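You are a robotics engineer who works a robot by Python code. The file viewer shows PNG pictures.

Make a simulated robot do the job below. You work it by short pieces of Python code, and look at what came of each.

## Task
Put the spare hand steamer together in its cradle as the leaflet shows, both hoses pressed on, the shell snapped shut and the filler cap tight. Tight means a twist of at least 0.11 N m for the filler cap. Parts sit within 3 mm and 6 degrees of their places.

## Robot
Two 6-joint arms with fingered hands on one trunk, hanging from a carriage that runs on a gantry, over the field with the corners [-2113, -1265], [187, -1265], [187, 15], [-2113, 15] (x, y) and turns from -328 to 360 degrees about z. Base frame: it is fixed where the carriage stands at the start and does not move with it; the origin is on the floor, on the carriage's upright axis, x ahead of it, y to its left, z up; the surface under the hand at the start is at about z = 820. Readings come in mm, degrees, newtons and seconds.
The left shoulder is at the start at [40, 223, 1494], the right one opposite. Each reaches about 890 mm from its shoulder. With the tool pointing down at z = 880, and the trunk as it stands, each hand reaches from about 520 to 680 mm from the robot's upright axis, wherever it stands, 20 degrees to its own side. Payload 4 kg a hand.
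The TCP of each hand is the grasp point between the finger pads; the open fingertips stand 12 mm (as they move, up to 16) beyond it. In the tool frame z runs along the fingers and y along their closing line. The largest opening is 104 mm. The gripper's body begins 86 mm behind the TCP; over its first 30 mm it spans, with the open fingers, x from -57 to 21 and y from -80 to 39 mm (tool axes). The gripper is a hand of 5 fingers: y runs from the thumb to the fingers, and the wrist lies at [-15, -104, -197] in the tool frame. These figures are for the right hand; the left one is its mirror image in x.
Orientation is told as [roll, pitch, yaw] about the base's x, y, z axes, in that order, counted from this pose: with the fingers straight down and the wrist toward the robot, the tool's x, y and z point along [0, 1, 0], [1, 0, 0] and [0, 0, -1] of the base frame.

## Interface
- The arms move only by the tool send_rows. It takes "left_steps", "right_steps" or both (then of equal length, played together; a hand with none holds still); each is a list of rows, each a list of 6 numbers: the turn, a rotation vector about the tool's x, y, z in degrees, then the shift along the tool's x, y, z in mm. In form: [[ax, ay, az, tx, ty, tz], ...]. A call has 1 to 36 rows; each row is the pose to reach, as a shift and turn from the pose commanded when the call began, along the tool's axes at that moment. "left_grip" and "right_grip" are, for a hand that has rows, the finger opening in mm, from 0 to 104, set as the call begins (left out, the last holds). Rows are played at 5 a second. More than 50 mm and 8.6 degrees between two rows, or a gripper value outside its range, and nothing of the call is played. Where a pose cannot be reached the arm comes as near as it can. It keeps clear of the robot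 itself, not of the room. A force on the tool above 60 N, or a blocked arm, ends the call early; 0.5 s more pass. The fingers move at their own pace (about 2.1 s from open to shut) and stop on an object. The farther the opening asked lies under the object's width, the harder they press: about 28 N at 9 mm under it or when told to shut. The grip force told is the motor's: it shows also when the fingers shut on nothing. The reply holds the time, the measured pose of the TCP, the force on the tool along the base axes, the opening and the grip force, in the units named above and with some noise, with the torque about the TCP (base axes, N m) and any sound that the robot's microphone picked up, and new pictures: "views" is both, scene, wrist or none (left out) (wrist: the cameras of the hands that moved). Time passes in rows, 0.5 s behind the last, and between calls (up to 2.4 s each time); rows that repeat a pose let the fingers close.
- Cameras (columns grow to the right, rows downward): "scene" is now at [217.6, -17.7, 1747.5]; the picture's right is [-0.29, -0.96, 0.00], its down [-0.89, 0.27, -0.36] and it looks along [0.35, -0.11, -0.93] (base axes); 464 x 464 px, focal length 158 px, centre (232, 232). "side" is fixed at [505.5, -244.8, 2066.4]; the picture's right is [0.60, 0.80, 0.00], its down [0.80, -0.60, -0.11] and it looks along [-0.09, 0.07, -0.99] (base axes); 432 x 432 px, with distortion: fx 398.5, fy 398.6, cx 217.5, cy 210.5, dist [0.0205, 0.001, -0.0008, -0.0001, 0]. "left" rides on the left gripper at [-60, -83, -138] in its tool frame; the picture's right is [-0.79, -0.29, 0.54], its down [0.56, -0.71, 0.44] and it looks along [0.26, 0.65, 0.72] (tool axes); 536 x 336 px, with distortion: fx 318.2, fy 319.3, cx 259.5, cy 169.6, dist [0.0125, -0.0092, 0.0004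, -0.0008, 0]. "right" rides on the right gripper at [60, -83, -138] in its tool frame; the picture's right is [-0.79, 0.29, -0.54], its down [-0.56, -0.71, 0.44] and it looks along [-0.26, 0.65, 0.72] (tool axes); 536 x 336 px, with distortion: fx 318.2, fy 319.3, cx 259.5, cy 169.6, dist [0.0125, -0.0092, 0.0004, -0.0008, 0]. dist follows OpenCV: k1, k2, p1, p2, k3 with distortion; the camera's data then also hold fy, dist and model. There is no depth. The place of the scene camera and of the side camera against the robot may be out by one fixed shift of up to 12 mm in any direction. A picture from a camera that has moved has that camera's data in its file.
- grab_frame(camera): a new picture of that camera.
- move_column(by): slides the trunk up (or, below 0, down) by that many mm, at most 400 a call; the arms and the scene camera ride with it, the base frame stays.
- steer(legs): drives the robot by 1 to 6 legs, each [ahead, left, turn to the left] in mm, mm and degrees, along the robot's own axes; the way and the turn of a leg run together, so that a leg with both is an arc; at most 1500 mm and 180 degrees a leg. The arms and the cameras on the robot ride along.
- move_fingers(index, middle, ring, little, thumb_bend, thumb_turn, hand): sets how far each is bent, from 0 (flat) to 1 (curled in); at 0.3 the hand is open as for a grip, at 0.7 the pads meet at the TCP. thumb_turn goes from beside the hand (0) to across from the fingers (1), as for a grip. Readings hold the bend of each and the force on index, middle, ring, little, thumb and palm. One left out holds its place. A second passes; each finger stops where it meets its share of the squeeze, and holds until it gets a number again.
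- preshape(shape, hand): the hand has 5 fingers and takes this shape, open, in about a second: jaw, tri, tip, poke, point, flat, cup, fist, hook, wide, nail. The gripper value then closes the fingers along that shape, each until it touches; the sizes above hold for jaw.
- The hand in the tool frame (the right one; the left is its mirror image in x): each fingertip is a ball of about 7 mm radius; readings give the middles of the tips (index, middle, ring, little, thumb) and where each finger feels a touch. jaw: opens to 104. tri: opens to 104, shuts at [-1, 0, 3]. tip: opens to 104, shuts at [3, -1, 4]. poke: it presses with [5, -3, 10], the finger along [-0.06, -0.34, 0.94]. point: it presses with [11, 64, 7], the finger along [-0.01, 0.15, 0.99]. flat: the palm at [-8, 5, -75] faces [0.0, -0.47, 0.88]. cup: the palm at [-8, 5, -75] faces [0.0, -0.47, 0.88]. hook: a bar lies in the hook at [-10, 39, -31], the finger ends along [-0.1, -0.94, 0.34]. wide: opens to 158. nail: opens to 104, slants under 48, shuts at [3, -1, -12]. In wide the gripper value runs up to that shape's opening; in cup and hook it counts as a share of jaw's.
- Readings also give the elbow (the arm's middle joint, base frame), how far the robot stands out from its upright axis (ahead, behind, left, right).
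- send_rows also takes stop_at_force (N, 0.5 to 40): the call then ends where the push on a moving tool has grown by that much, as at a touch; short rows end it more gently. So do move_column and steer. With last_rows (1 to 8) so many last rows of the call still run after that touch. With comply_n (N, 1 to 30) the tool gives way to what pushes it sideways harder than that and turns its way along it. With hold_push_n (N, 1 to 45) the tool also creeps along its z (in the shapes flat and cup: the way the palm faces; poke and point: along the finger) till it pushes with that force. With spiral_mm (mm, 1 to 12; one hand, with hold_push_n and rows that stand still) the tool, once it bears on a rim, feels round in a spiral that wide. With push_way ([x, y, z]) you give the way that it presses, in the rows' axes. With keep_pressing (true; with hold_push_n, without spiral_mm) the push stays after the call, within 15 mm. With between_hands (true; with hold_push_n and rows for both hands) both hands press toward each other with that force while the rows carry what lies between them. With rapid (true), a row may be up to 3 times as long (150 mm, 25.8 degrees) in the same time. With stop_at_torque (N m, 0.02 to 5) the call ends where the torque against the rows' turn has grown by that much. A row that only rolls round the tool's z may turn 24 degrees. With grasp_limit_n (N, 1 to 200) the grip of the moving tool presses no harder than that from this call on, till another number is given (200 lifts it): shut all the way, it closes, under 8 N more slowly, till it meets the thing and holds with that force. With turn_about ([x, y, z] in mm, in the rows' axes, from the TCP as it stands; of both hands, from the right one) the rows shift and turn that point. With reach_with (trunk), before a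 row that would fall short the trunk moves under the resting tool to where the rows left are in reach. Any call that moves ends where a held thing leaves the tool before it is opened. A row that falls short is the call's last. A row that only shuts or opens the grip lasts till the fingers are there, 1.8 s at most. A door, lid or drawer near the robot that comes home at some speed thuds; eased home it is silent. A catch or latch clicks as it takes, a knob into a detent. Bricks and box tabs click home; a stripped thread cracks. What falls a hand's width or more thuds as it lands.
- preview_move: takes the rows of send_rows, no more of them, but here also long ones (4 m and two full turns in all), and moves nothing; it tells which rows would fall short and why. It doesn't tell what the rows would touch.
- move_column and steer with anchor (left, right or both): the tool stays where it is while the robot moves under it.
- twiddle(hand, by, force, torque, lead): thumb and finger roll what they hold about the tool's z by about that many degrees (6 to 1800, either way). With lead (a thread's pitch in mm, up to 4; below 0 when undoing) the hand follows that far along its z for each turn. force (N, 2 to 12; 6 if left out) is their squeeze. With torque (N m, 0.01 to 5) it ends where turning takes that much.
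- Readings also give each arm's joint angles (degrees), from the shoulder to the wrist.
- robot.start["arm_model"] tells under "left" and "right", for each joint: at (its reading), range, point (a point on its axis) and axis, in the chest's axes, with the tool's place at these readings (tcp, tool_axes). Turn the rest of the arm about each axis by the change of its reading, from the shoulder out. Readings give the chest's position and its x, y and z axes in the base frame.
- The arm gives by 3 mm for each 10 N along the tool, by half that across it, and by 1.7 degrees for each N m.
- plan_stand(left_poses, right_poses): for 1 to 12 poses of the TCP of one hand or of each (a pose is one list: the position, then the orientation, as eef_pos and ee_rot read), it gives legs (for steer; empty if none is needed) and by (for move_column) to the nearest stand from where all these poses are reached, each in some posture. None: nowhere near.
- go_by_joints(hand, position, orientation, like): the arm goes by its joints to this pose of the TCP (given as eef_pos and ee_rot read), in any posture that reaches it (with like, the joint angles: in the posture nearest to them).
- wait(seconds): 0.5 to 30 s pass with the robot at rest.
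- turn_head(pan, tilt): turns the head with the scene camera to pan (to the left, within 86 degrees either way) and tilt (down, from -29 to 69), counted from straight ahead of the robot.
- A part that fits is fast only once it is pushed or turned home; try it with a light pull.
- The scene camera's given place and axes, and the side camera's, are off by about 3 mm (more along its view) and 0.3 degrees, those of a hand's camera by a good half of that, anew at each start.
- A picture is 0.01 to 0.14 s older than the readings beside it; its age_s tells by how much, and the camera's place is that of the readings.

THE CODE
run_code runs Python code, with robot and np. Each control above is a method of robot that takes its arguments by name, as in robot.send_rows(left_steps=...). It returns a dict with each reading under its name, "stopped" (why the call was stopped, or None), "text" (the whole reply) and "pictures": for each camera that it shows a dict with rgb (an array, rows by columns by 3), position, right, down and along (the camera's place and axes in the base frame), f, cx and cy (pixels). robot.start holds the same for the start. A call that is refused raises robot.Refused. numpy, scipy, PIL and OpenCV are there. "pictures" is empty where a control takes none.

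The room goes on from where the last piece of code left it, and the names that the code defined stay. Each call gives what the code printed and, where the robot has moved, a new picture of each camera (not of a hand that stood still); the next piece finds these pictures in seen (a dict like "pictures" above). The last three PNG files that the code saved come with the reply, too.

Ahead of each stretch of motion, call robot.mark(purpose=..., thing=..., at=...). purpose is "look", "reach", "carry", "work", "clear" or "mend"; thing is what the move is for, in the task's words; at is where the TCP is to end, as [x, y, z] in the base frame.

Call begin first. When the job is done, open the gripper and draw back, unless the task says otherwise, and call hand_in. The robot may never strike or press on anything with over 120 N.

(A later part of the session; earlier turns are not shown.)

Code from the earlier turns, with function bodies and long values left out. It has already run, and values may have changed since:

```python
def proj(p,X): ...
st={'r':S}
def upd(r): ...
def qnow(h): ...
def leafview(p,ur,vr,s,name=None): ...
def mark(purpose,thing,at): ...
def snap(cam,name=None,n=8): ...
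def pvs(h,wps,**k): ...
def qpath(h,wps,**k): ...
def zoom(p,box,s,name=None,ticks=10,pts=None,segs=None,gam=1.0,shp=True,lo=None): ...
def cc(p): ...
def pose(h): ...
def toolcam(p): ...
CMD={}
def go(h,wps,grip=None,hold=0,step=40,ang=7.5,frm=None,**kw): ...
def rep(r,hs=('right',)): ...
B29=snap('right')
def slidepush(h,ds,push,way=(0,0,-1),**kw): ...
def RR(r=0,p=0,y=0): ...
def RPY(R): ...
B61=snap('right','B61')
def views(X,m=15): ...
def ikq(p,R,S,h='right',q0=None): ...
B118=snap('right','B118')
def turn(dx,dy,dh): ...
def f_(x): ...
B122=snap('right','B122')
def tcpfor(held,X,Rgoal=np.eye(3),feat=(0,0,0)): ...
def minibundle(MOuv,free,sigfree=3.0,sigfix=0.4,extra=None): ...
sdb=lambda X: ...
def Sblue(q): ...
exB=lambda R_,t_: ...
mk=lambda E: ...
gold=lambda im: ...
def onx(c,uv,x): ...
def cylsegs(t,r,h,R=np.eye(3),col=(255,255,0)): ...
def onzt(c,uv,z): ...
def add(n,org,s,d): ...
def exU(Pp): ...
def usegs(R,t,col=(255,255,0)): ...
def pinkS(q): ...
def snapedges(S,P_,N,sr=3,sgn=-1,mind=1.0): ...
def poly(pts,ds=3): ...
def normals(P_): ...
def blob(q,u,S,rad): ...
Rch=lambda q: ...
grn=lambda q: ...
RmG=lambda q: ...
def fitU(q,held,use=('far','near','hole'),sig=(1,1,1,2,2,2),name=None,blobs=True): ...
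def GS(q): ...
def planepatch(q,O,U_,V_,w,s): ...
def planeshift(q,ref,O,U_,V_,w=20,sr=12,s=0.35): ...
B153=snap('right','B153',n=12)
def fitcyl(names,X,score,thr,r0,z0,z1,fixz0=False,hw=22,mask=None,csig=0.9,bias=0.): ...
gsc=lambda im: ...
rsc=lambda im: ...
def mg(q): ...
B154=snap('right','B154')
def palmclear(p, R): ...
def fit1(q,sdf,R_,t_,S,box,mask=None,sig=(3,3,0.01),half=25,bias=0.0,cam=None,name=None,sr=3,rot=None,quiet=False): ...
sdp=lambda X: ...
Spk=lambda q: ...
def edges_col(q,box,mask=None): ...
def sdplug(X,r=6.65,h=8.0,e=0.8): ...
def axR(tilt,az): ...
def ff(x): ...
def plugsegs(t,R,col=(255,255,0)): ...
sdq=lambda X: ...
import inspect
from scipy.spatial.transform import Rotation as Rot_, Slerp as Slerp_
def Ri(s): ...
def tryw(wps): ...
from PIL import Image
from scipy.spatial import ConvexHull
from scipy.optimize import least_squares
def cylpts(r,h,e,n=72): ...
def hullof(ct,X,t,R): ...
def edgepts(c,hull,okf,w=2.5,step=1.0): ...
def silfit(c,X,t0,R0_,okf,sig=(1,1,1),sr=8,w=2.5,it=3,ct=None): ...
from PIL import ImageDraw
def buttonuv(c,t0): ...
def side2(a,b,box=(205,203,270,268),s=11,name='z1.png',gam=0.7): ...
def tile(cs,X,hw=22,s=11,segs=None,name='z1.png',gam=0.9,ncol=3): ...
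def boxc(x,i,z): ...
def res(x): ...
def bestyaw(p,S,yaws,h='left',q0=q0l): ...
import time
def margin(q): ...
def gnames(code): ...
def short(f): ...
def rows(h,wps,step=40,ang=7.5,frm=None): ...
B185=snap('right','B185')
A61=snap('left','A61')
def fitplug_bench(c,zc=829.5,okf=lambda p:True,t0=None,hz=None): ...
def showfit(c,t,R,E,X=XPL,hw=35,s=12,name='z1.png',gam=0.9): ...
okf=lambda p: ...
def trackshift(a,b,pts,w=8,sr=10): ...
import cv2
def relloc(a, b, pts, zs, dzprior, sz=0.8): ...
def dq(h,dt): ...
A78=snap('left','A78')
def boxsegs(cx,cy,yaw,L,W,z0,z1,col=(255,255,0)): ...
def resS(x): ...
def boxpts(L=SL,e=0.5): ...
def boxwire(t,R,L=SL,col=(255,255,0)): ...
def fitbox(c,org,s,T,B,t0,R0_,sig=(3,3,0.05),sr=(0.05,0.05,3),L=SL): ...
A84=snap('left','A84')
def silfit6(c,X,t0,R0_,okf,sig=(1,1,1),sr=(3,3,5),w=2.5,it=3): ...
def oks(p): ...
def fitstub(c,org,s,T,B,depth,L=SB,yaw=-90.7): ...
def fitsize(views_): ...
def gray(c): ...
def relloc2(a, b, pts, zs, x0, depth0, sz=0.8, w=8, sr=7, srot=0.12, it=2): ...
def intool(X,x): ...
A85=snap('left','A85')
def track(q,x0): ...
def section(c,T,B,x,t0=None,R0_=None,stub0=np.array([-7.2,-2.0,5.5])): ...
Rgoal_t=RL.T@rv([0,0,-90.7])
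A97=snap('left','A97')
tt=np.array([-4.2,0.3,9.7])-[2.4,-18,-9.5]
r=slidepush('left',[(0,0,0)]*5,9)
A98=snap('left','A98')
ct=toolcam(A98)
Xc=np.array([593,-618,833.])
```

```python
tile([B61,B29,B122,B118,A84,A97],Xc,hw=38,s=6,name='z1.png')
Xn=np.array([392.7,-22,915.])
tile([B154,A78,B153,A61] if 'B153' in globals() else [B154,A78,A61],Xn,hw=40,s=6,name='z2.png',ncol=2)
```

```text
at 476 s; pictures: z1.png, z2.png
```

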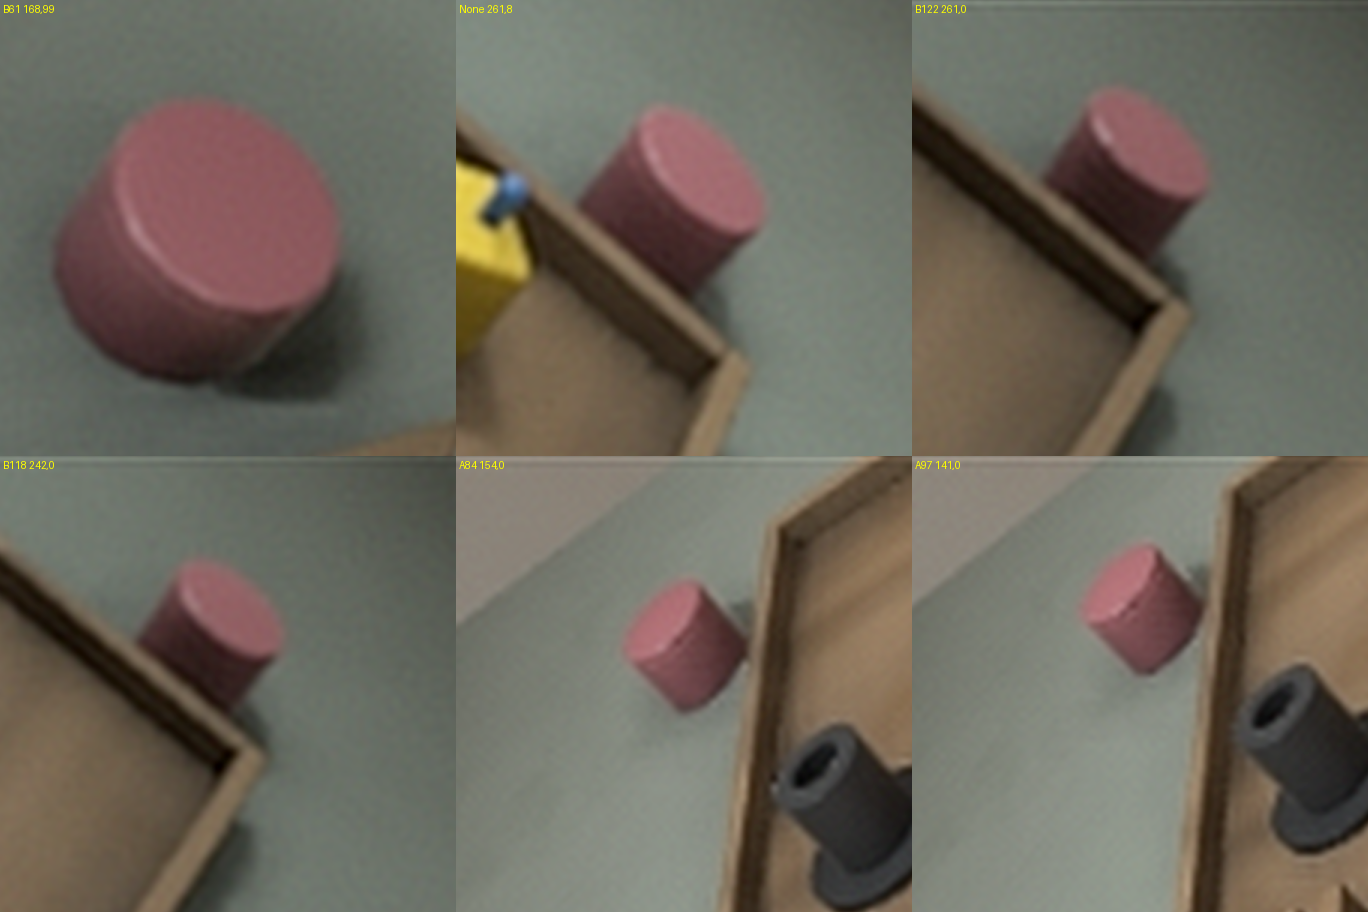

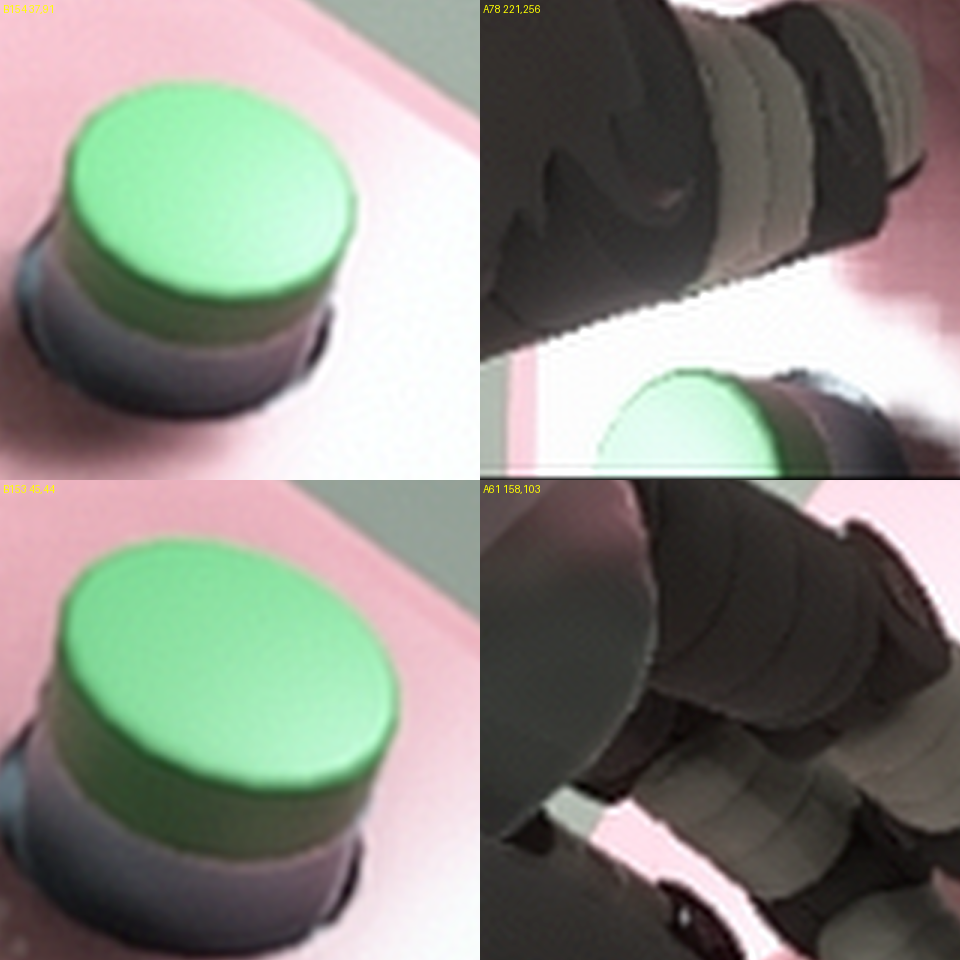

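```python
def redmask(q):
    im=q['rgb'].astype(float); return (im[...,0]-im[...,1])/(im[...,0]+im[...,1]+10)
def contourpts(q,X,thr=0.11,hw=40):
    u_,v_=proj(q,X); m=redmask(q); x0,y0=max(int(u_-hw),0),max(int(v_-hw),0)
    sub=cv2.resize(m[y0:y0+2*hw,x0:x0+2*hw].astype(np.float32),None,fx=4,fy=4,interpolation=cv2.INTER_CUBIC)
    b=(sub>thr).astype(np.uint8); b=cv2.morphologyEx(b,cv2.MORPH_OPEN,np.ones((9,9),np.uint8))
    n,lab=cv2.connectedComponents(b); l=lab[int((v_-y0)*4),int((u_-x0)*4)]
    cs,_=cv2.findContours((lab==l).astype(np.uint8),cv2.RETR_EXTERNAL,cv2.CHAIN_APPROX_NONE); c_=max(cs,key=len)[::4,0]
    return (c_+0.5)/4+[x0,y0]
VC=[B61,A84,A97,A85]
EC=[contourpts(q,Xc+[0,0,2],thr=0.10) for q in VC]
def fcap(x):
    out=[]
    X=cylpts(x[2],x[3],1.0,n=48)
    for j,(q,E) in enumerate(zip(VC,EC)):
        dd=x[4+3*j:7+3*j]; uv=np.array(proj(cc(q),X+[x[0],x[1],821.7+x[3]/2]+dd)); eq=ConvexHull(uv).equations
        out+=list((E@eq[:,:2].T+eq[:,2]).max(1)/1.0)+list(dd/(1.5 if j==0 else 3))
    return np.array(out)
s_=least_squares(fcap,np.r_[593,-618,16,24,np.zeros(12)],loss='soft_l1'); print(s_.x.round(2),np.std(s_.fun))
CAP=s_.x[:4].copy()
tile([B61,A84,B29],Xc,hw=38,s=6,name='z1.png',segs=[(np.c_[CAP[0]+CAP[2]*np.cos(np.linspace(0,6.29,40)),CAP[1]+CAP[2]*np.sin(np.linspace(0,6.29,40)),np.full(40,z)],(255,255,0)) for z in (821.7,821.7+CAP[3])])
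```

```text
[ 592.03 -614.65   15.27   21.78   -0.4    -0.03    1.06    1.46    0.17    0.32    0.37    0.01   -1.41   -0.14   -0.04   -1.04] 0.44234982515700405
at 476 s; pictures: z1.png
```

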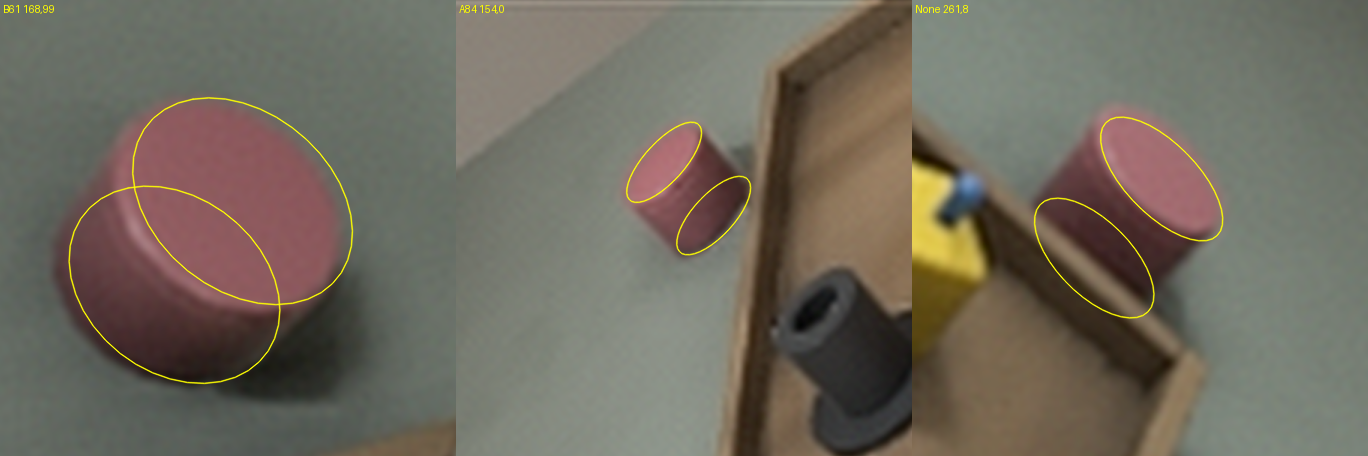

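```python
q0r=np.array([-10,10,100,0,-50,0.])
def yawrange(p,S,dz,h='right',y0=None,mmin=5):
    y0=S[2]+ (15 if h=='right' else -15) if y0 is None else y0
    q,e=ikq(np.array(p,float)+[0,0,dz],RR(0,0,y0),S,h=h,q0=q0r)
    if e>1 or margin(q)<mmin: return None
    out=[]
    for s in (1,-1):
        qq=q; y=y0
        while abs(y-y0)<130:
            q2,e=ikq(np.array(p,float)+[0,0,dz],RR(0,0,y+s*10),S,h=h,q0=qq)
            if e>1 or margin(q2)<mmin: break
            y+=s*10; qq=q2
        out.append(y)
    return out
t0=time.time(); res_=[]
for dz in (0,60):
  for hd in (25,40,55):
    for x in (-40,40,120):
      for y in (-120,-220,-320):
        S=(x,y,hd)
        a=yawrange((393,-22,922),S,dz,y0=hd+40)
        if a is None: continue
        b=bestyaw((592,-615,836+dz),S,[hd-70,hd-50,hd-30,hd-10],h='right',q0=q0r)
        res_.append((dz,S,a,a[0]-a[1],round(float(b[0])),b[1]))
for r_ in sorted(res_,key=lambda t:-(t[3] if t[4]>2 else t[3]-200))[:14]: print(r_)
print(time.time()-t0)
```

```text
(0, (-40, -220, 55), [165, 45], 120, 7, 5)
(0, (-40, -320, 55), [195, 75], 120, 15, 45)
(60, (-40, -220, 55), [145, 55], 90, 18, 25)
(60, (40, -120, 55), [155, 65], 90, 6, 5)
(60, (-40, -320, 55), [155, 75], 80, 19, 45)
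(0, (40, -220, 55), [155, 85], 70, 18, 25)
(60, (-40, -120, 40), [130, 60], 70, 18, 10)
(0, (120, -120, 55), [155, 95], 60, 16, 5)
(60, (40, -220, 55), [145, 95], 50, 10, 45)
(0, (-40, -120, 55), [165, 5], 160, -99, -15)
(60, (-40, -120, 55), [155, 15], 140, -99, -15)
(0, (40, -120, 55), [165, 55], 110, -2, -15)
(0, (-40, -120, 40), [140, 50], 90, 2, -30)
3.7279152870178223
at 476 s; pictures: none, as the robot has not moved
```

```python
res_=[]
for dz in (0,20):
  for hd in (50,58,66):
    for x in (-90,-40,10):
      for y in (-160,-210,-260):
        S=(x,y,hd)
        a=yawrange((393,-22,918),S,dz,y0=hd+50,mmin=7); a2=yawrange((393,-22,950),S,dz,y0=hd+50,mmin=7)
        if a is None or a2 is None: continue
        b=bestyaw((592,-615,834+dz),S,[hd-70,hd-55,hd-40,hd-25,hd-10],h='right',q0=q0r)
        res_.append((dz,S,a,a2,a[0]-a[1],round(float(b[0])),b[1]))
for r_ in sorted(res_,key=lambda t:-(t[4] if t[5]>6 else t[4]-200))[:14]: print(r_)
```

```text
(0, (-40, -210, 66), [176, -14], [166, 6], 190, 9, -4)
(0, (-40, -260, 66), [166, 16], [166, 26], 150, 9, 11)
(20, (-40, -260, 66), [166, 16], [166, 26], 150, 14, 26)
(20, (10, -160, 66), [176, 36], [176, 36], 140, 9, -4)
(0, (-90, -260, 50), [180, 50], [150, 60], 130, 7, -20)
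(0, (-40, -210, 58), [158, 38], [158, 38], 120, 12, 3)
(0, (10, -210, 66), [166, 46], [166, 46], 120, 19, 11)
(20, (10, -210, 66), [166, 46], [166, 46], 120, 12, 11)
(0, (-40, -260, 58), [158, 48], [158, 58], 110, 15, 18)
(0, (10, -260, 66), [166, 56], [166, 56], 110, 20, 26)
(20, (-90, -260, 50), [160, 50], [150, 60], 110, 11, -20)
(20, (-40, -260, 58), [158, 48], [148, 58], 110, 10, 33)
(20, (10, -260, 66), [166, 56], [156, 56], 110, 18, 41)
(20, (-40, -160, 50), [150, 50], [140, 50], 100, 8, -5)
at 476 s; pictures: none, as the robot has not moved
```

```python
S=(-40,-225,64)
q=q0r
for yw in range(160,-21,-20):
    q,e=ikq(np.array([393,-22,920.]),RR(0,0,yw),S,h='right',q0=q if yw<160 else np.array([10,30,80,60,-40,-100.])); print(yw,q,e,margin(q))
for yw in (-15,0,15,30,45):
  for z in (834,870):
    q,e=ikq(np.array([592,-615,z*1.]),RR(0,0,yw),S,h='right',q0=np.array([-30,50,70,20,-20,60.])); print('cap',yw,z,q,e,margin(q))
print(qnow('right'))
```

```text
160 [  3.  20.  89.  57. -95. -94.] 0.0 15.0
140 [ -4.  22.  96.  58. -81. -76.] 0.0 29.0
120 [-10.  22. 101.  52. -68. -58.] 0.0 39.0
100 [-15.  19. 106.  39. -59. -37.] 0.0 34.0
80 [-18.  12. 107.  21. -53. -16.] 0.0 33.0
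60 [-19.   4. 106.   0. -50.   7.] 0.0 25.5
40 [-18.  -2. 102. -20. -51.  31.] 0.0 16.5
20 [-15.  -7.  98. -36. -57.  53.] 0.0 9.0
0 [-11. -10.  92. -45. -68.  73.] 0.0 4.5
-20 [ -5. -11.  87. -49. -80.  91.] 0.0 3.0
cap -15 834 [-34.  38.  29.  27.   7.  74.] 17.4 -1.0
cap -15 870 [-55.  46.  47. -55.  -8. 171.] 15.8 -3.0
cap 0 834 [-41.  40.  43.  61.   9.  32.] 0.0 1.0
cap 0 870 [-55.  51.  59. 117.  10. -10.] 0.0 2.0
cap 15 834 [-30.  36.  14.   9.  33.  65.] 9.6 4.0
cap 15 870 [-48.  41.  40.  28.  23.  56.] 0.0 15.0
cap 30 834 [-31.  37.  12.   3.  40.  58.] 24.8 2.0
cap 30 870 [-33.  39.  12.   1.  46.  62.] 6.9 2.0
cap 45 834 [-31.  38.  11.  -4.  47.  51.] 39.6 1.0
cap 45 870 [-34.  40.  11.  -4.  52.  54.] 22.4 1.0
[-65.2  20.4 121.5 -36.5 -49.3  95.3]
at 476 s; pictures: none, as the robot has not moved
```

```python
for S,dz in [((10,-210,66),0),((10,-210,62),30),((0,-200,58),60)]:
    print(S,dz)
    for yw in (-15,0,15,30):
      for z in (834,880):
        q,e=ikq(np.array([592,-615,z*1.+dz]),RR(0,0,yw),S,h='right',q0=np.array([-30,50,70,0,-20,90.])); print('  cap',yw,z,q,e,margin(q))
print('two stands')
for S in [(20,-250,10),(0,-280,15),(40,-230,25)]:
    for yw in (0,20,40):
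        q,e=ikq(np.array([592,-615,834.]),RR(0,0,yw),S,h='right',q0=q0r); print(S,yw,q,e,margin(q))
for S in [(-60,-60,50),(-60,-100,55),(-100,-60,45),(-60,-20,45)]:
    print(S,yawrange((393,-22,918),S,0,y0=S[2]+30,mmin=8),yawrange((393,-22,950),S,0,y0=S[2]+30,mmin=8))
```

```text
(10, -210, 66) 0
  cap -15 834 [-53.  38.  45. -59. -11. 171.] 26.9 -3.0
  cap -15 880 [-65.  43.  57. -51. -16. 171.] 21.2 -3.0
  cap 0 834 [-52.  39.  53.  89.  13.  10.] 0.0 5.0
  cap 0 880 [-65.  48.  67. 114.  18.  -5.] 1.4 1.0
  cap 15 834 [-36.  32.  15.  16.  37.  60.] 1.0 5.0
  cap 15 880 [-62.  41.  58.  62.  22.  28.] 0.0 4.0
  cap 30 834 [-36.  33.  14.   9.  44.  54.] 16.5 4.0
  cap 30 880 [-52.  37.  34.  20.  39.  52.] 0.0 14.0
(10, -210, 62) 30
  cap -15 834 [-58.  43.  53. -57. -13. 171.] 15.9 -3.0
  cap -15 880 [-65.  47.  60. -51. -16. 171.] 23.4 -3.0
  cap 0 834 [-59.  49.  66. 119.  15. -14.] 0.0 7.0
  cap 0 880 [-65.  53.  70. 116.  18.  -5.] 23.3 1.0
  cap 15 834 [-55.  41.  55.  51.  19.  33.] 0.0 11.0
  cap 15 880 [-65.  47.  64.  63.  22.  29.] 13.1 1.0
  cap 30 834 [-43.  38.  28.  10.  41.  56.] 0.0 18.0
  cap 30 880 [-64.  45.  57.  38.  29.  40.] 0.0 2.0
(0, -200, 58) 60
  cap -15 834 [-62.  50.  59. -54. -13. 171.] 11.0 -3.0
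  cap -15 880 [-65.  53.  61. -50. -14. 171.] 35.1 -3.0
  cap 0 834 [-64.  58.  71. 128.  16. -17.] 0.0 2.0
  cap 0 880 [-65.  58.  70. 111.  16.   0.] 37.9 1.0
  cap 15 834 [-61.  50.  66.  71.  16.  19.] 0.0 5.0
  cap 15 880 [-65.  51.  61.  50.  24.  44.] 24.6 1.0
  cap 30 834 [-52.  44.  44.  16.  33.  54.] 0.0 14.0
  cap 30 880 [-65.  51.  57.  33.  32.  47.] 9.5 1.0
two stands
(20, -250, 10) 0 [ 13.  18.  52.  21. -30.  -4.] 0.0 22.0
(20, -250, 10) 20 [ 17.  22.  48.  49. -37. -43.] 0.0 29.0
(20, -250, 10) 40 [ 34.  25.  21.  68. -46. -85.] 1.0 11.0
(0, -280, 15) 0 [ 11.  19.  53.  17. -29.   5.] 0.0 21.0
(0, -280, 15) 20 [ 14.  24.  51.  47. -35. -35.] 0.0 27.0
(0, -280, 15) 40 [ 24.  27.  35.  67. -45. -73.] 0.0 25.0
(40, -230, 25) 0 [-12.  32.  65.  23. -22.  22.] 0.0 14.0
(40, -230, 25) 20 [-10.  38.  64.  63. -25. -28.] 0.0 17.0
(40, -230, 25) 40 [ -2.  41.  52.  89. -39. -69.] 0.0 31.0
(-60, -60, 50) [160, -10] [150, -10]
(-60, -100, 55) [165, -15] [155, -5]
(-100, -60, 45) [145, -25] [145, -15]
(-60, -20, 45) [155, -15] [145, -15]
at 476 s; pictures: none, as the robot has not moved
```

```python
mark('clear','slider cap',[395,-120,985])
r=upd(robot.move_column(by=60)); CMD.clear(); print(r['stopped'],r['left_eef_pos'],r['left_contact_force'],r['right_eef_pos'],r['chest position'])
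A99=snap('left','A99')
zoom(A99,(230,60,480,336),4,'z1.png',gam=0.8)
```

```text
None [395.1, -118.5, 980.2] [0.0, 0.0, -0.9] [-353.8, -391.1, 973.4] [-217.2, 7.3, 1493.0]
at 477 s; pictures: scene, right, left, side, z1.png
```

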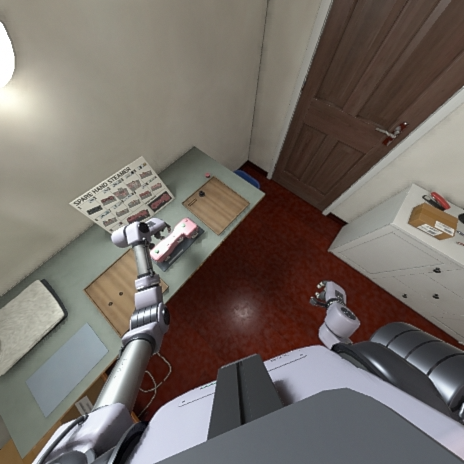

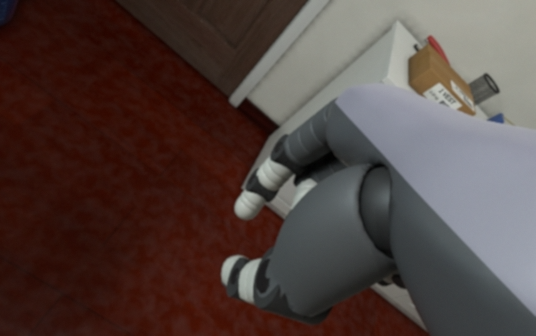

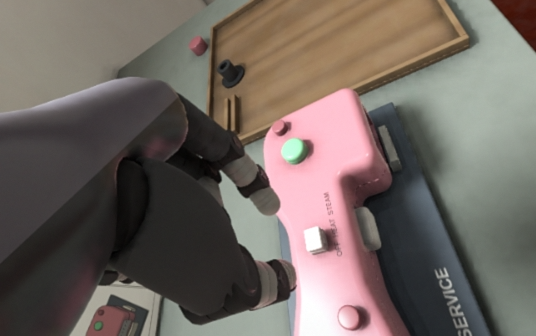

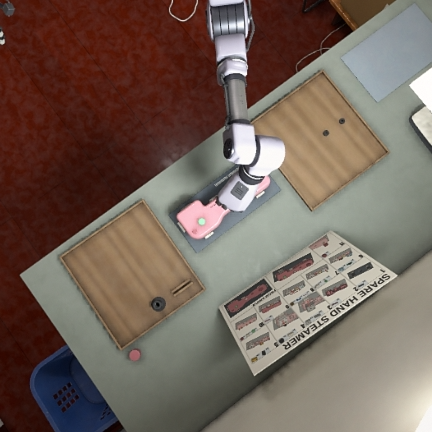

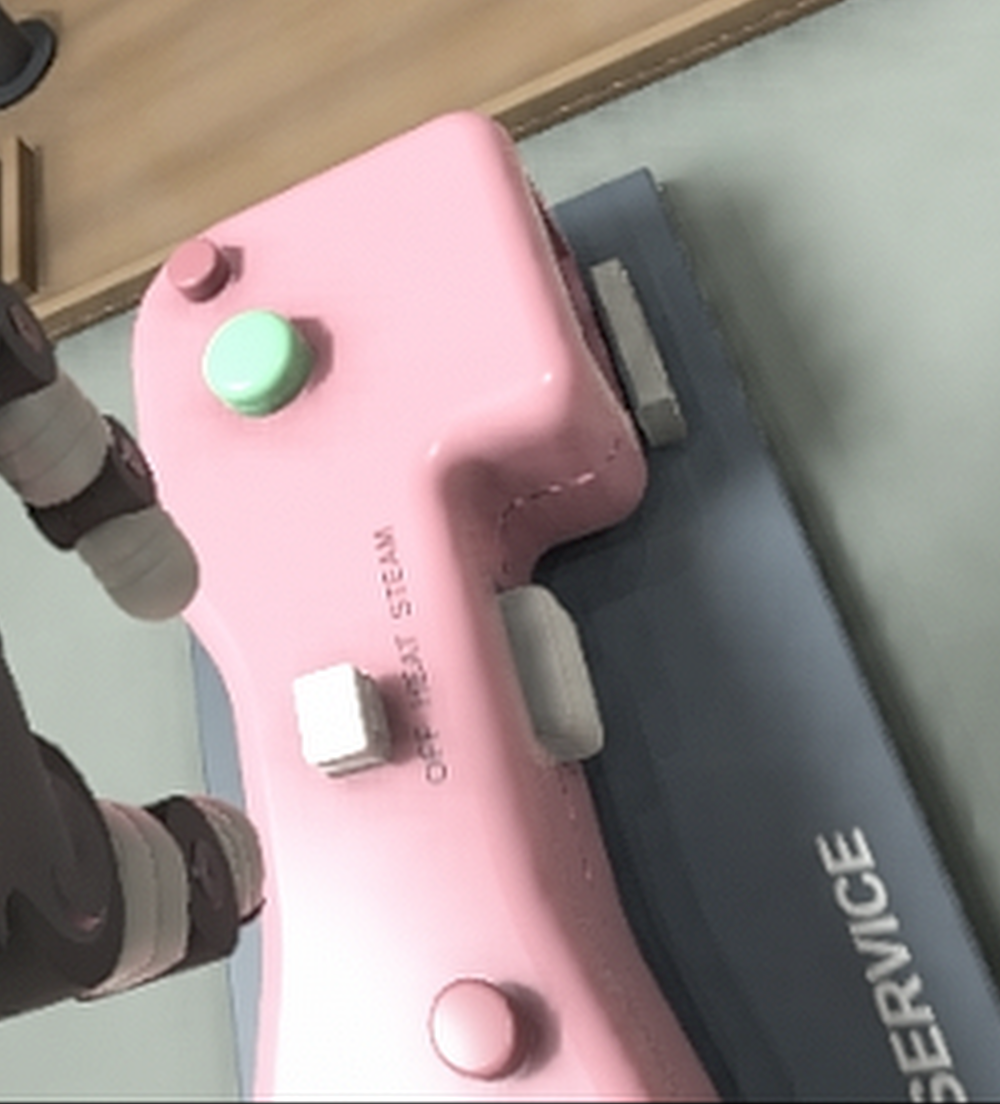

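```python
zoom(B185,(140,0,300,120),7,'z1.png',gam=0.8)
zoom(A61,(0,0,260,130),5,'z2.png',gam=0.8)
```

```text
at 477 s; pictures: z1.png, z2.png
```

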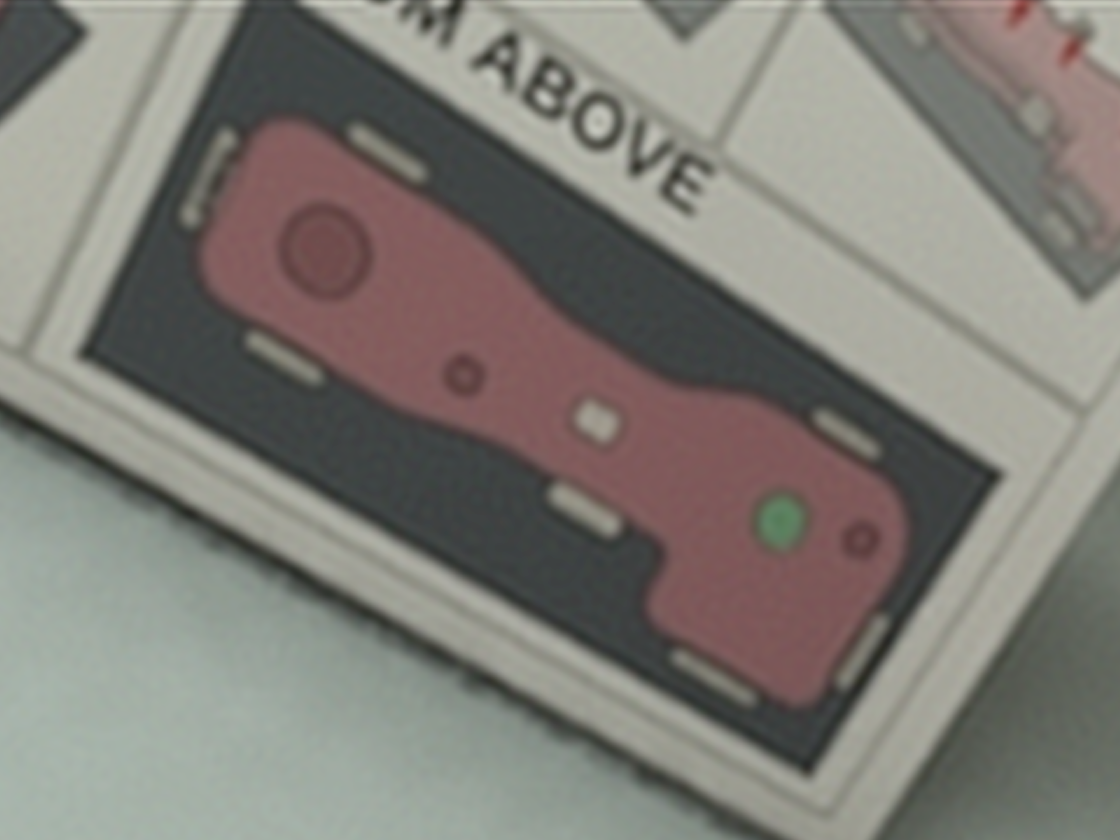

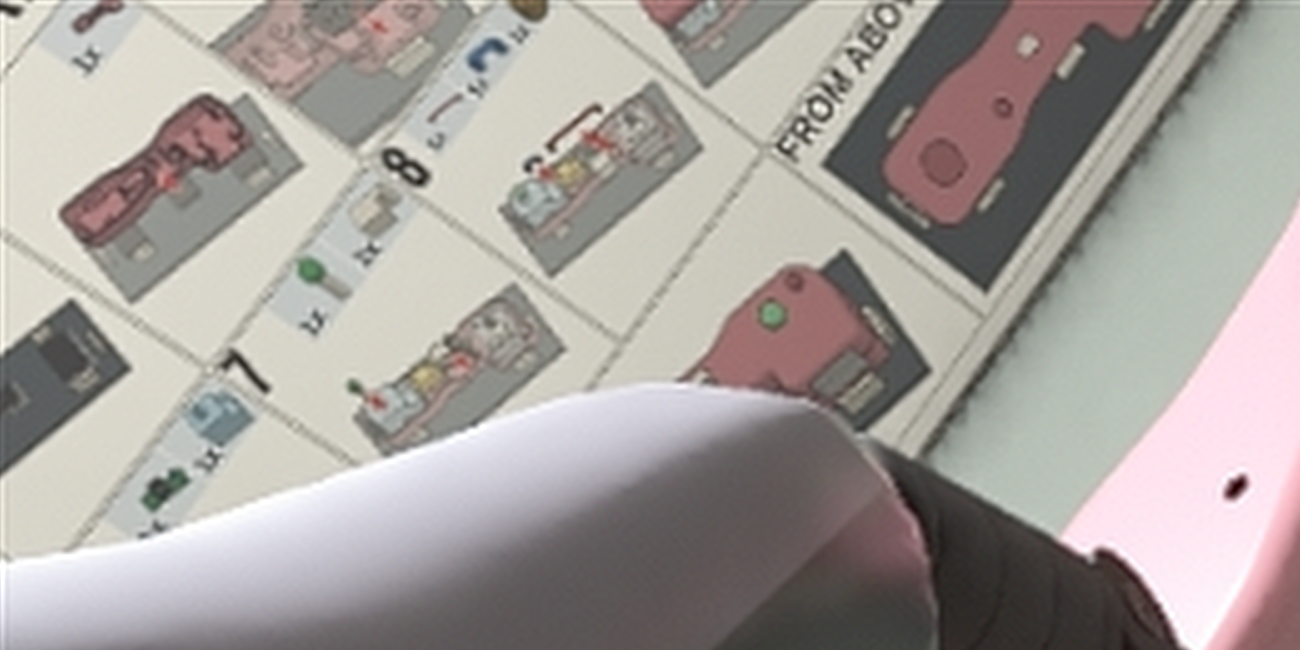

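```python
S=st['r']['robot x, y, heading']; print(S)
mark('reach','filler cap',[592,-615,838])
r=turn(10-S[0],-270-S[1],15-S[2]); print(r['stopped'])
r=upd(robot.preshape(shape='tri',hand='right')); CMD.clear()
pp,Rr=pose('right'); Rc=RR(0,0,20)
print(pp,RPY(Rr),qnow('right'))
tc=np.array([592,-614.6,0])-Rc@np.array([-1.2,1.0,0])
wps=[(np.array([400,-630,945.]),RR(0,0,-12)),(np.array([tc[0]-14,tc[1],895.]),RR(0,0,17)),(np.array([tc[0],tc[1],872.]),Rc,14)]
print(pvs('right',wps)); qpath('right',wps)
```

```text
[-220.0, 4.4, -32.4]
right t 479.6 p [218.7, -629.0, 973.4] rot [-0.4, 0.0, -38.0] F [-0.1, -0.6, 0.3] T [0.02, 0.01, 0.02] open 21.9 gf 0.1 ff [0.1, 0.0, 0.0, 0.0, 0.0, 0.0]
left t 479.6 p [520.0, 106.4, 981.4] rot [-0.4, 0.6, -27.1] F [1.1, -0.7, -0.6] T [-0.01, 0.02, 0.03] open 23.2 gf 0.0 ff [0.0, 0.0, 0.0, 0.0, 0.0, 0.1]
[18.3, -262.4, 14.9] [15.9, -262.0, 1493.8]
None
[ 218.95 -629.43  973.15] [ -0.37  -0.05 -37.98] [-65.3  20.4 121.7 -36.5 -49.3  95.3]
every row is in reach
   [ 255. -630.  968.] [-61.  25. 121. -31. -49.  90.] 0.0
   [ 291. -630.  962.] [-56.  28. 119. -26. -48.  84.] 0.0
   [ 328. -630.  956.] [-51.  31. 116. -20. -46.  77.] 0.0
   [ 364. -630.  951.] [-46.  33. 113. -14. -44.  69.] 0.0
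   [ 400. -630.  945.] [-40.  34. 110.  -7. -42.  59.] 0.0
   [ 435. -627.  935.] [-33.  33. 105.   2. -40.  46.] 0.0
   [ 471. -624.  925.] [-26.  32. 100.  11. -39.  32.] 0.0
   [ 506. -620.  915.] [-18.  32.  94.  20. -39.  18.] 0.0
   [ 541. -617.  905.] [-10.  31.  86.  29. -40.   3.] 0.0
   [ 577. -614.  895.] [ -1.  30.  77.  38. -41. -13.] 0.0
   [ 584. -614.  884.] [  2.  29.  72.  41. -40. -19.] 0.0
   [ 591. -614.  872.] [  5.  28.  67.  44. -39. -25.] 0.0
at 481 s; pictures: scene, right, left, side
```

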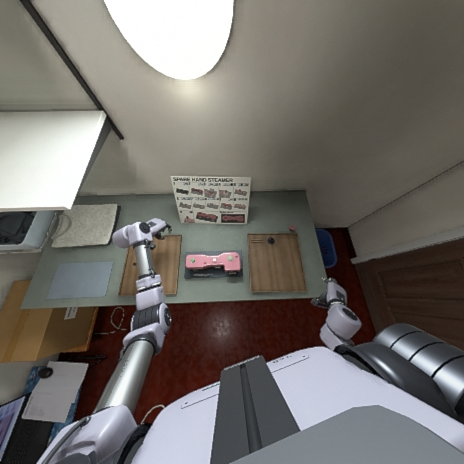

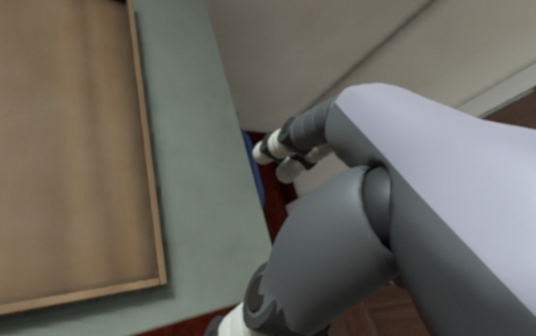

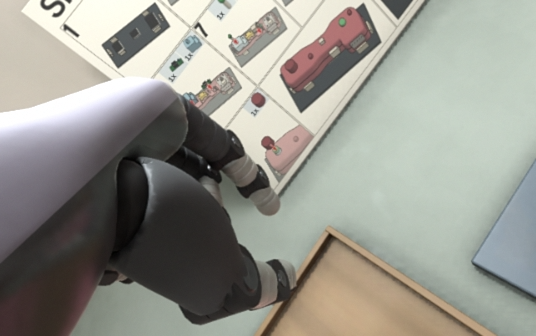

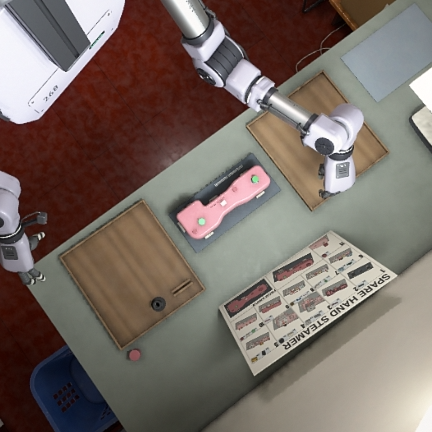

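```python
A100=snap('left','A100')
zoom(A100,(235,0,400,190),6,'z1.png',gam=0.9)
print(onzt(B29,(261+(750-456)/6,8+368/6),838),onzt(B122,(261+(1190-912)/6,315/6),838),onzt(A97,(141+(1227-912)/6,(488-456)/6),838))
S=(16,-262,14.9)
for yw in (30,42,50):
    print(yw,ikq(np.array([592,-615,838.]),RR(0,0,yw),S,h='right',q0=np.array([10,28,50,50,-40,-40.])))
```

```text
[ 556.89 -639.61  838.  ] [ 553.98 -640.16  838.  ] [ 554.34 -636.33  838.  ]
30 (array([ 13.,  28.,  51.,  60., -40., -52.]), np.float64(0.0))
42 (array([ 20.,  29.,  40.,  69., -48., -73.]), np.float64(0.0))
50 (array([ 32.,  29.,  21.,  73., -52., -92.]), np.float64(0.8))
at 481 s; pictures: z1.png
```

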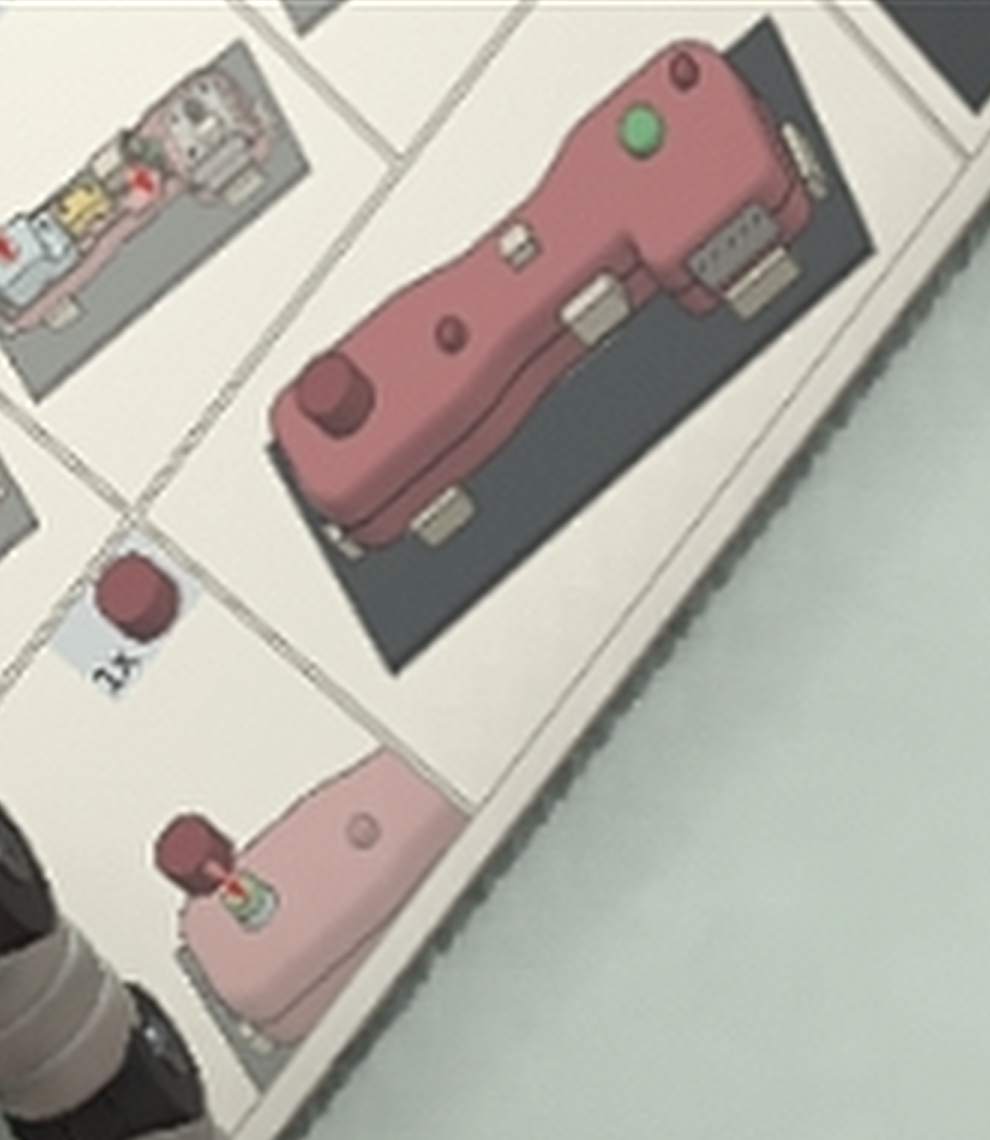

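```python
Rc=RR(0,0,38)
tc=np.array([592,-614.6,0])-Rc@np.array([-1.2,1.0,0])
wps=[(np.array([400,-630,945.]),RR(0,0,-5)),(np.array([tc[0]-14,tc[1],897.]),RR(0,0,34)),(np.array([tc[0],tc[1],874.]),Rc,14)]
print(pvs('right',wps))
r=go('right',wps,grip=41,hold=1); print(r['right_fingertips'])
B186=snap('right','B186'); c=B186
pp,Rr=pose('right'); XCP=cylpts(15.3,22.0,1.0)
t0=Rr.T@(np.array([592,-614.6,832.7])-pp); ct=toolcam(c)
def capsegs(t,R,r_=15.3,h_=22.0,col=(255,255,0)):
    a=np.linspace(0,2*np.pi,40); return [(t+np.c_[r_*np.cos(a),r_*np.sin(a),np.full(40,z)]@R.T,col) for z in (-h_/2,h_/2)]
zoom(ct,(150,170,300,310),7,'z1.png',segs=capsegs(t0,Rr.T),gam=0.8); print(t0)
```

```text
every row is in reach
right t 484.0 p [591.6, -615.3, 872.4] rot [0.2, -0.1, 37.9] F [-0.4, -0.4, 0.6] T [0.0, -0.01, -0.02] open 41.1 gf 0.1 ff [0.1, 0.1, 0.1, 0.0, 0.0, 0.1]
[[7.5, 26.5, 4.3], [-9.6, 27.8, 3.8], [-26.3, -6.1, -55.2], [-42.2, -9.4, -61.6], [0.3, -28.2, 2.5]]
[ 0.35  0.8  41.01]
at 484 s; pictures: scene, right, side, z1.png
```

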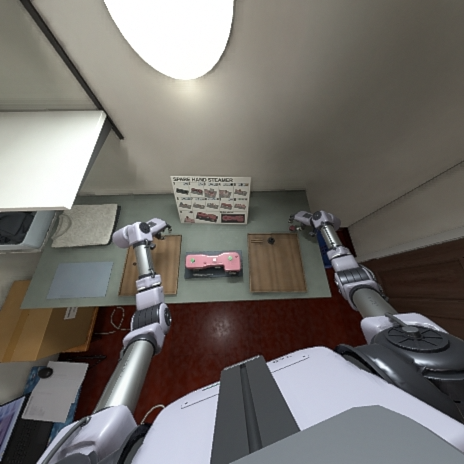

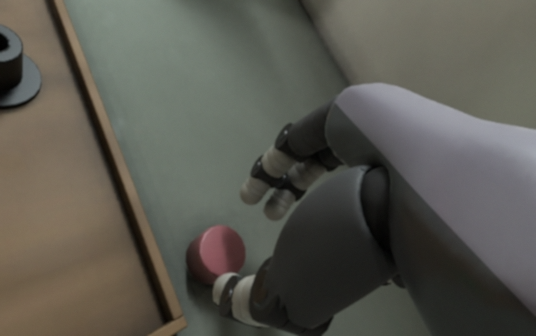

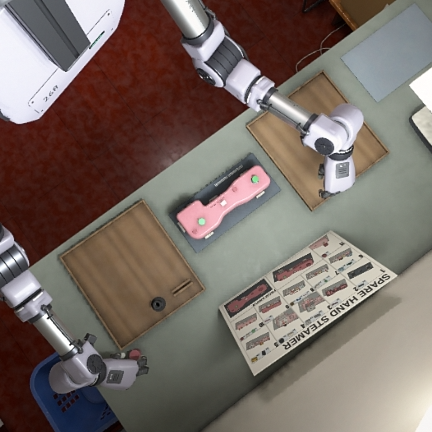

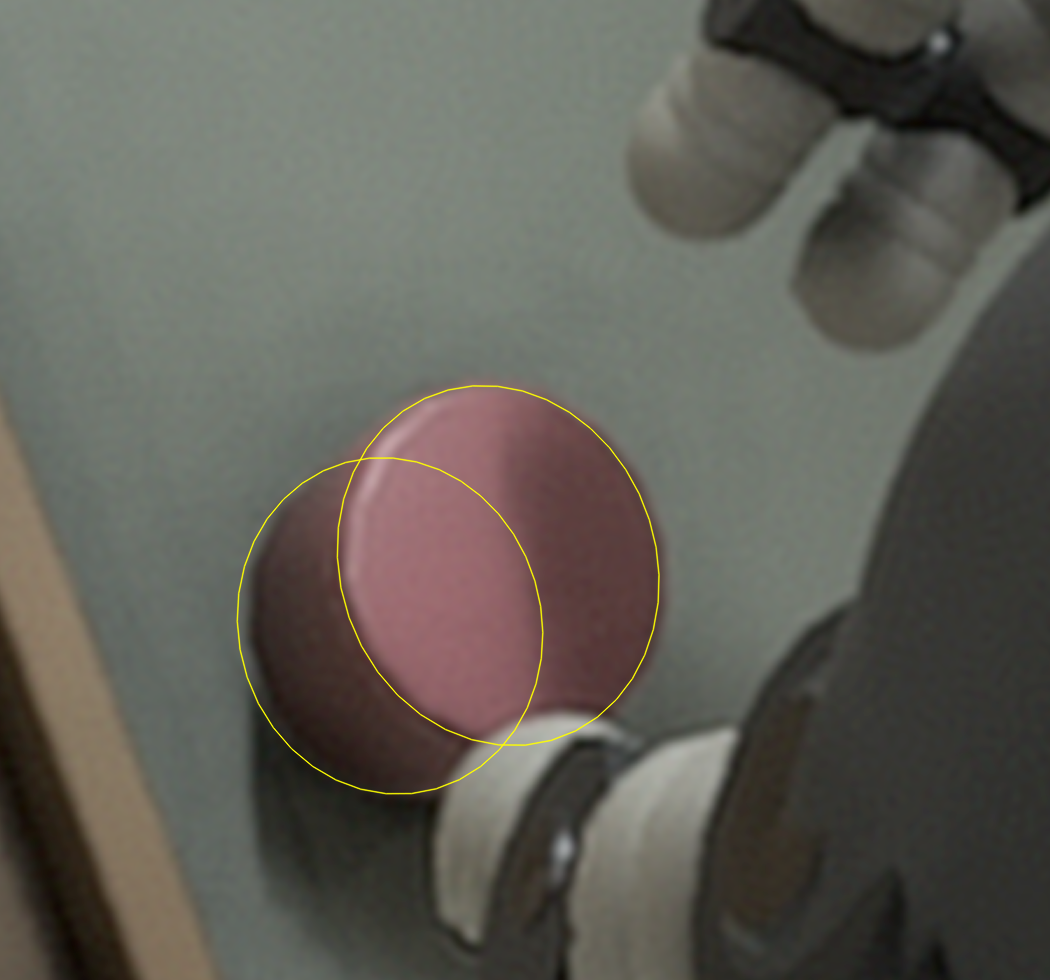

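```python
def fitcap(c,t0,R0_,okf,r0=15.3,h0=21.5,free=('x','y','r','h'),sig=None,w=3.0,it=3,bottom=None):
    ct=toolcam(c); x=np.zeros(7)  # dx,dy,dz,rx,ry,dr,dh
    S_=np.array([3 if 'x' in free else 1e-3,3 if 'y' in free else 1e-3,(sig or {}).get('z',1e-3),(sig or {}).get('rot',1e-3),(sig or {}).get('rot',1e-3),1 if 'r' in free else 1e-3,2 if 'h' in free else 1e-3])
    def pr(x):
        R=Rot_.from_rotvec(np.radians([x[3],x[4],0])).as_matrix()@R0_
        return cylpts(r0+x[5],h0+x[6],1.0,n=60),t0+x[:3]+R[:,2]*x[6]/2,R
    for k in range(it):
        hull,_=hullof(ct,*pr(x)); E=edgepts(c,hull-0.5,okf,w=w if k==0 else 1.6)+0.5
        def f(x):
            _,eq=hullof(ct,*pr(x)); return np.r_[(E@eq[:,:2].T+eq[:,2]).max(1)/0.6,x/S_]
        x=least_squares(f,x,loss='soft_l1',x_scale=np.maximum(S_,0.01)).x
    X,t,R=pr(x); print('t',t.round(2),'rot',x[3:5].round(1),'r',round(r0+x[5],2),'h',round(h0+x[6],2),'rms',np.std(f(x)[:len(E)]*0.6).round(2),len(E))
    return t,R,r0+x[5],h0+x[6],E
def showcap(c,t,R,r_,h_,E,box=(170,190,290,300),s=9,name='z1.png',gam=0.8,extra=[]):
    zoom(toolcam(c),box,s,name,segs=capsegs(t,R,r_,h_)+extra,gam=gam); im=Image.open(name).convert('RGB'); d=ImageDraw.Draw(im)
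    for e in E: x,y=(e-box[:2])*s; d.ellipse([x-2,y-2,x+2,y+2],fill=(0,255,255))
    im.save(name)
okc=lambda p: not (p[1]>268 and p[0]>208)
t0=np.array([-0.3,0.7,873.2-821.7-10.75])
tC,RC,rC,hC,E=fitcap(B186,t0,Rr.T,okc)
showcap(B186,tC,RC,rC,hC,E)
```

```text
t [-0.67  0.9  40.46] rot [-0.  0.] r 15.48 h 22.09 rms 0.37 141
at 484 s; pictures: z1.png
```

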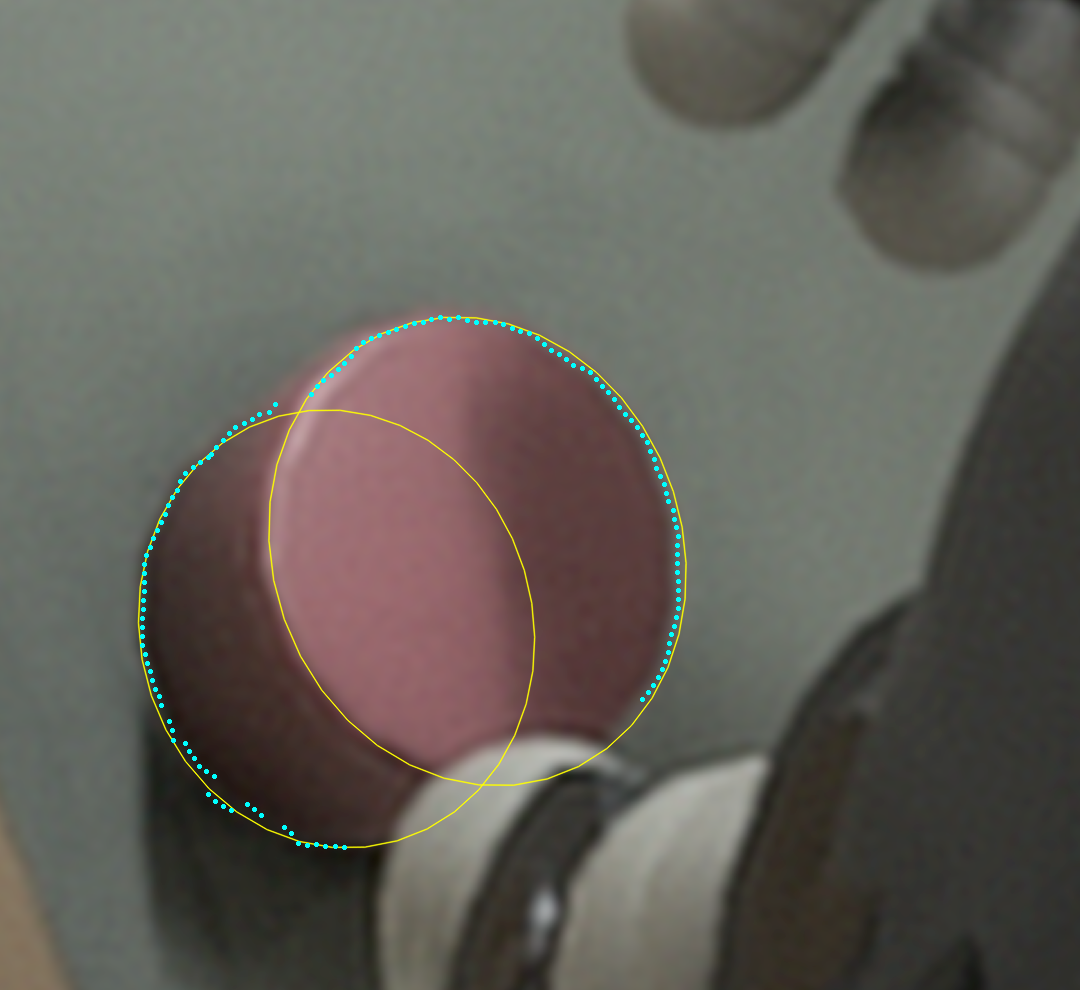

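```python
r=upd(robot.send_rows(right_steps=[[0,0,0,0.5,0.2,z] for z in (10,19,27,33,34.4,34.4)],stop_at_force=3)); CMD.clear(); rep(r,('right',)); print(r.get('right_touch'))
B187=snap('right','B187'); c=B187; pp,Rr=pose('right')
t0=np.array([-1.2,0.7,6.05]); ct=toolcam(c)
okc=lambda p: not (p[1]>262 and p[0]>212) and p[0]<262
tC,RC,_,_,E=fitcap(c,t0,Rr.T,okc,r0=15.5,h0=22.1,free=('x','y'))
showcap(c,tC,RC,15.5,22.1,E,box=(180,175,300,295))
```

```text
right t 486.1 p [592.8, -614.0, 838.3] rot [0.2, -0.1, 37.9] F [-0.7, -0.4, -0.2] T [0.0, -0.04, 0.01] open 41.1 gf 0.1 ff [0.1, 0.1, 0.0, 0.1, 0.1, 0.0]
None
t [-1.2   0.67  6.05] rot [ 0. -0.] r 15.5 h 22.1 rms 0.33 82
at 486 s; pictures: scene, right, side, z1.png
```

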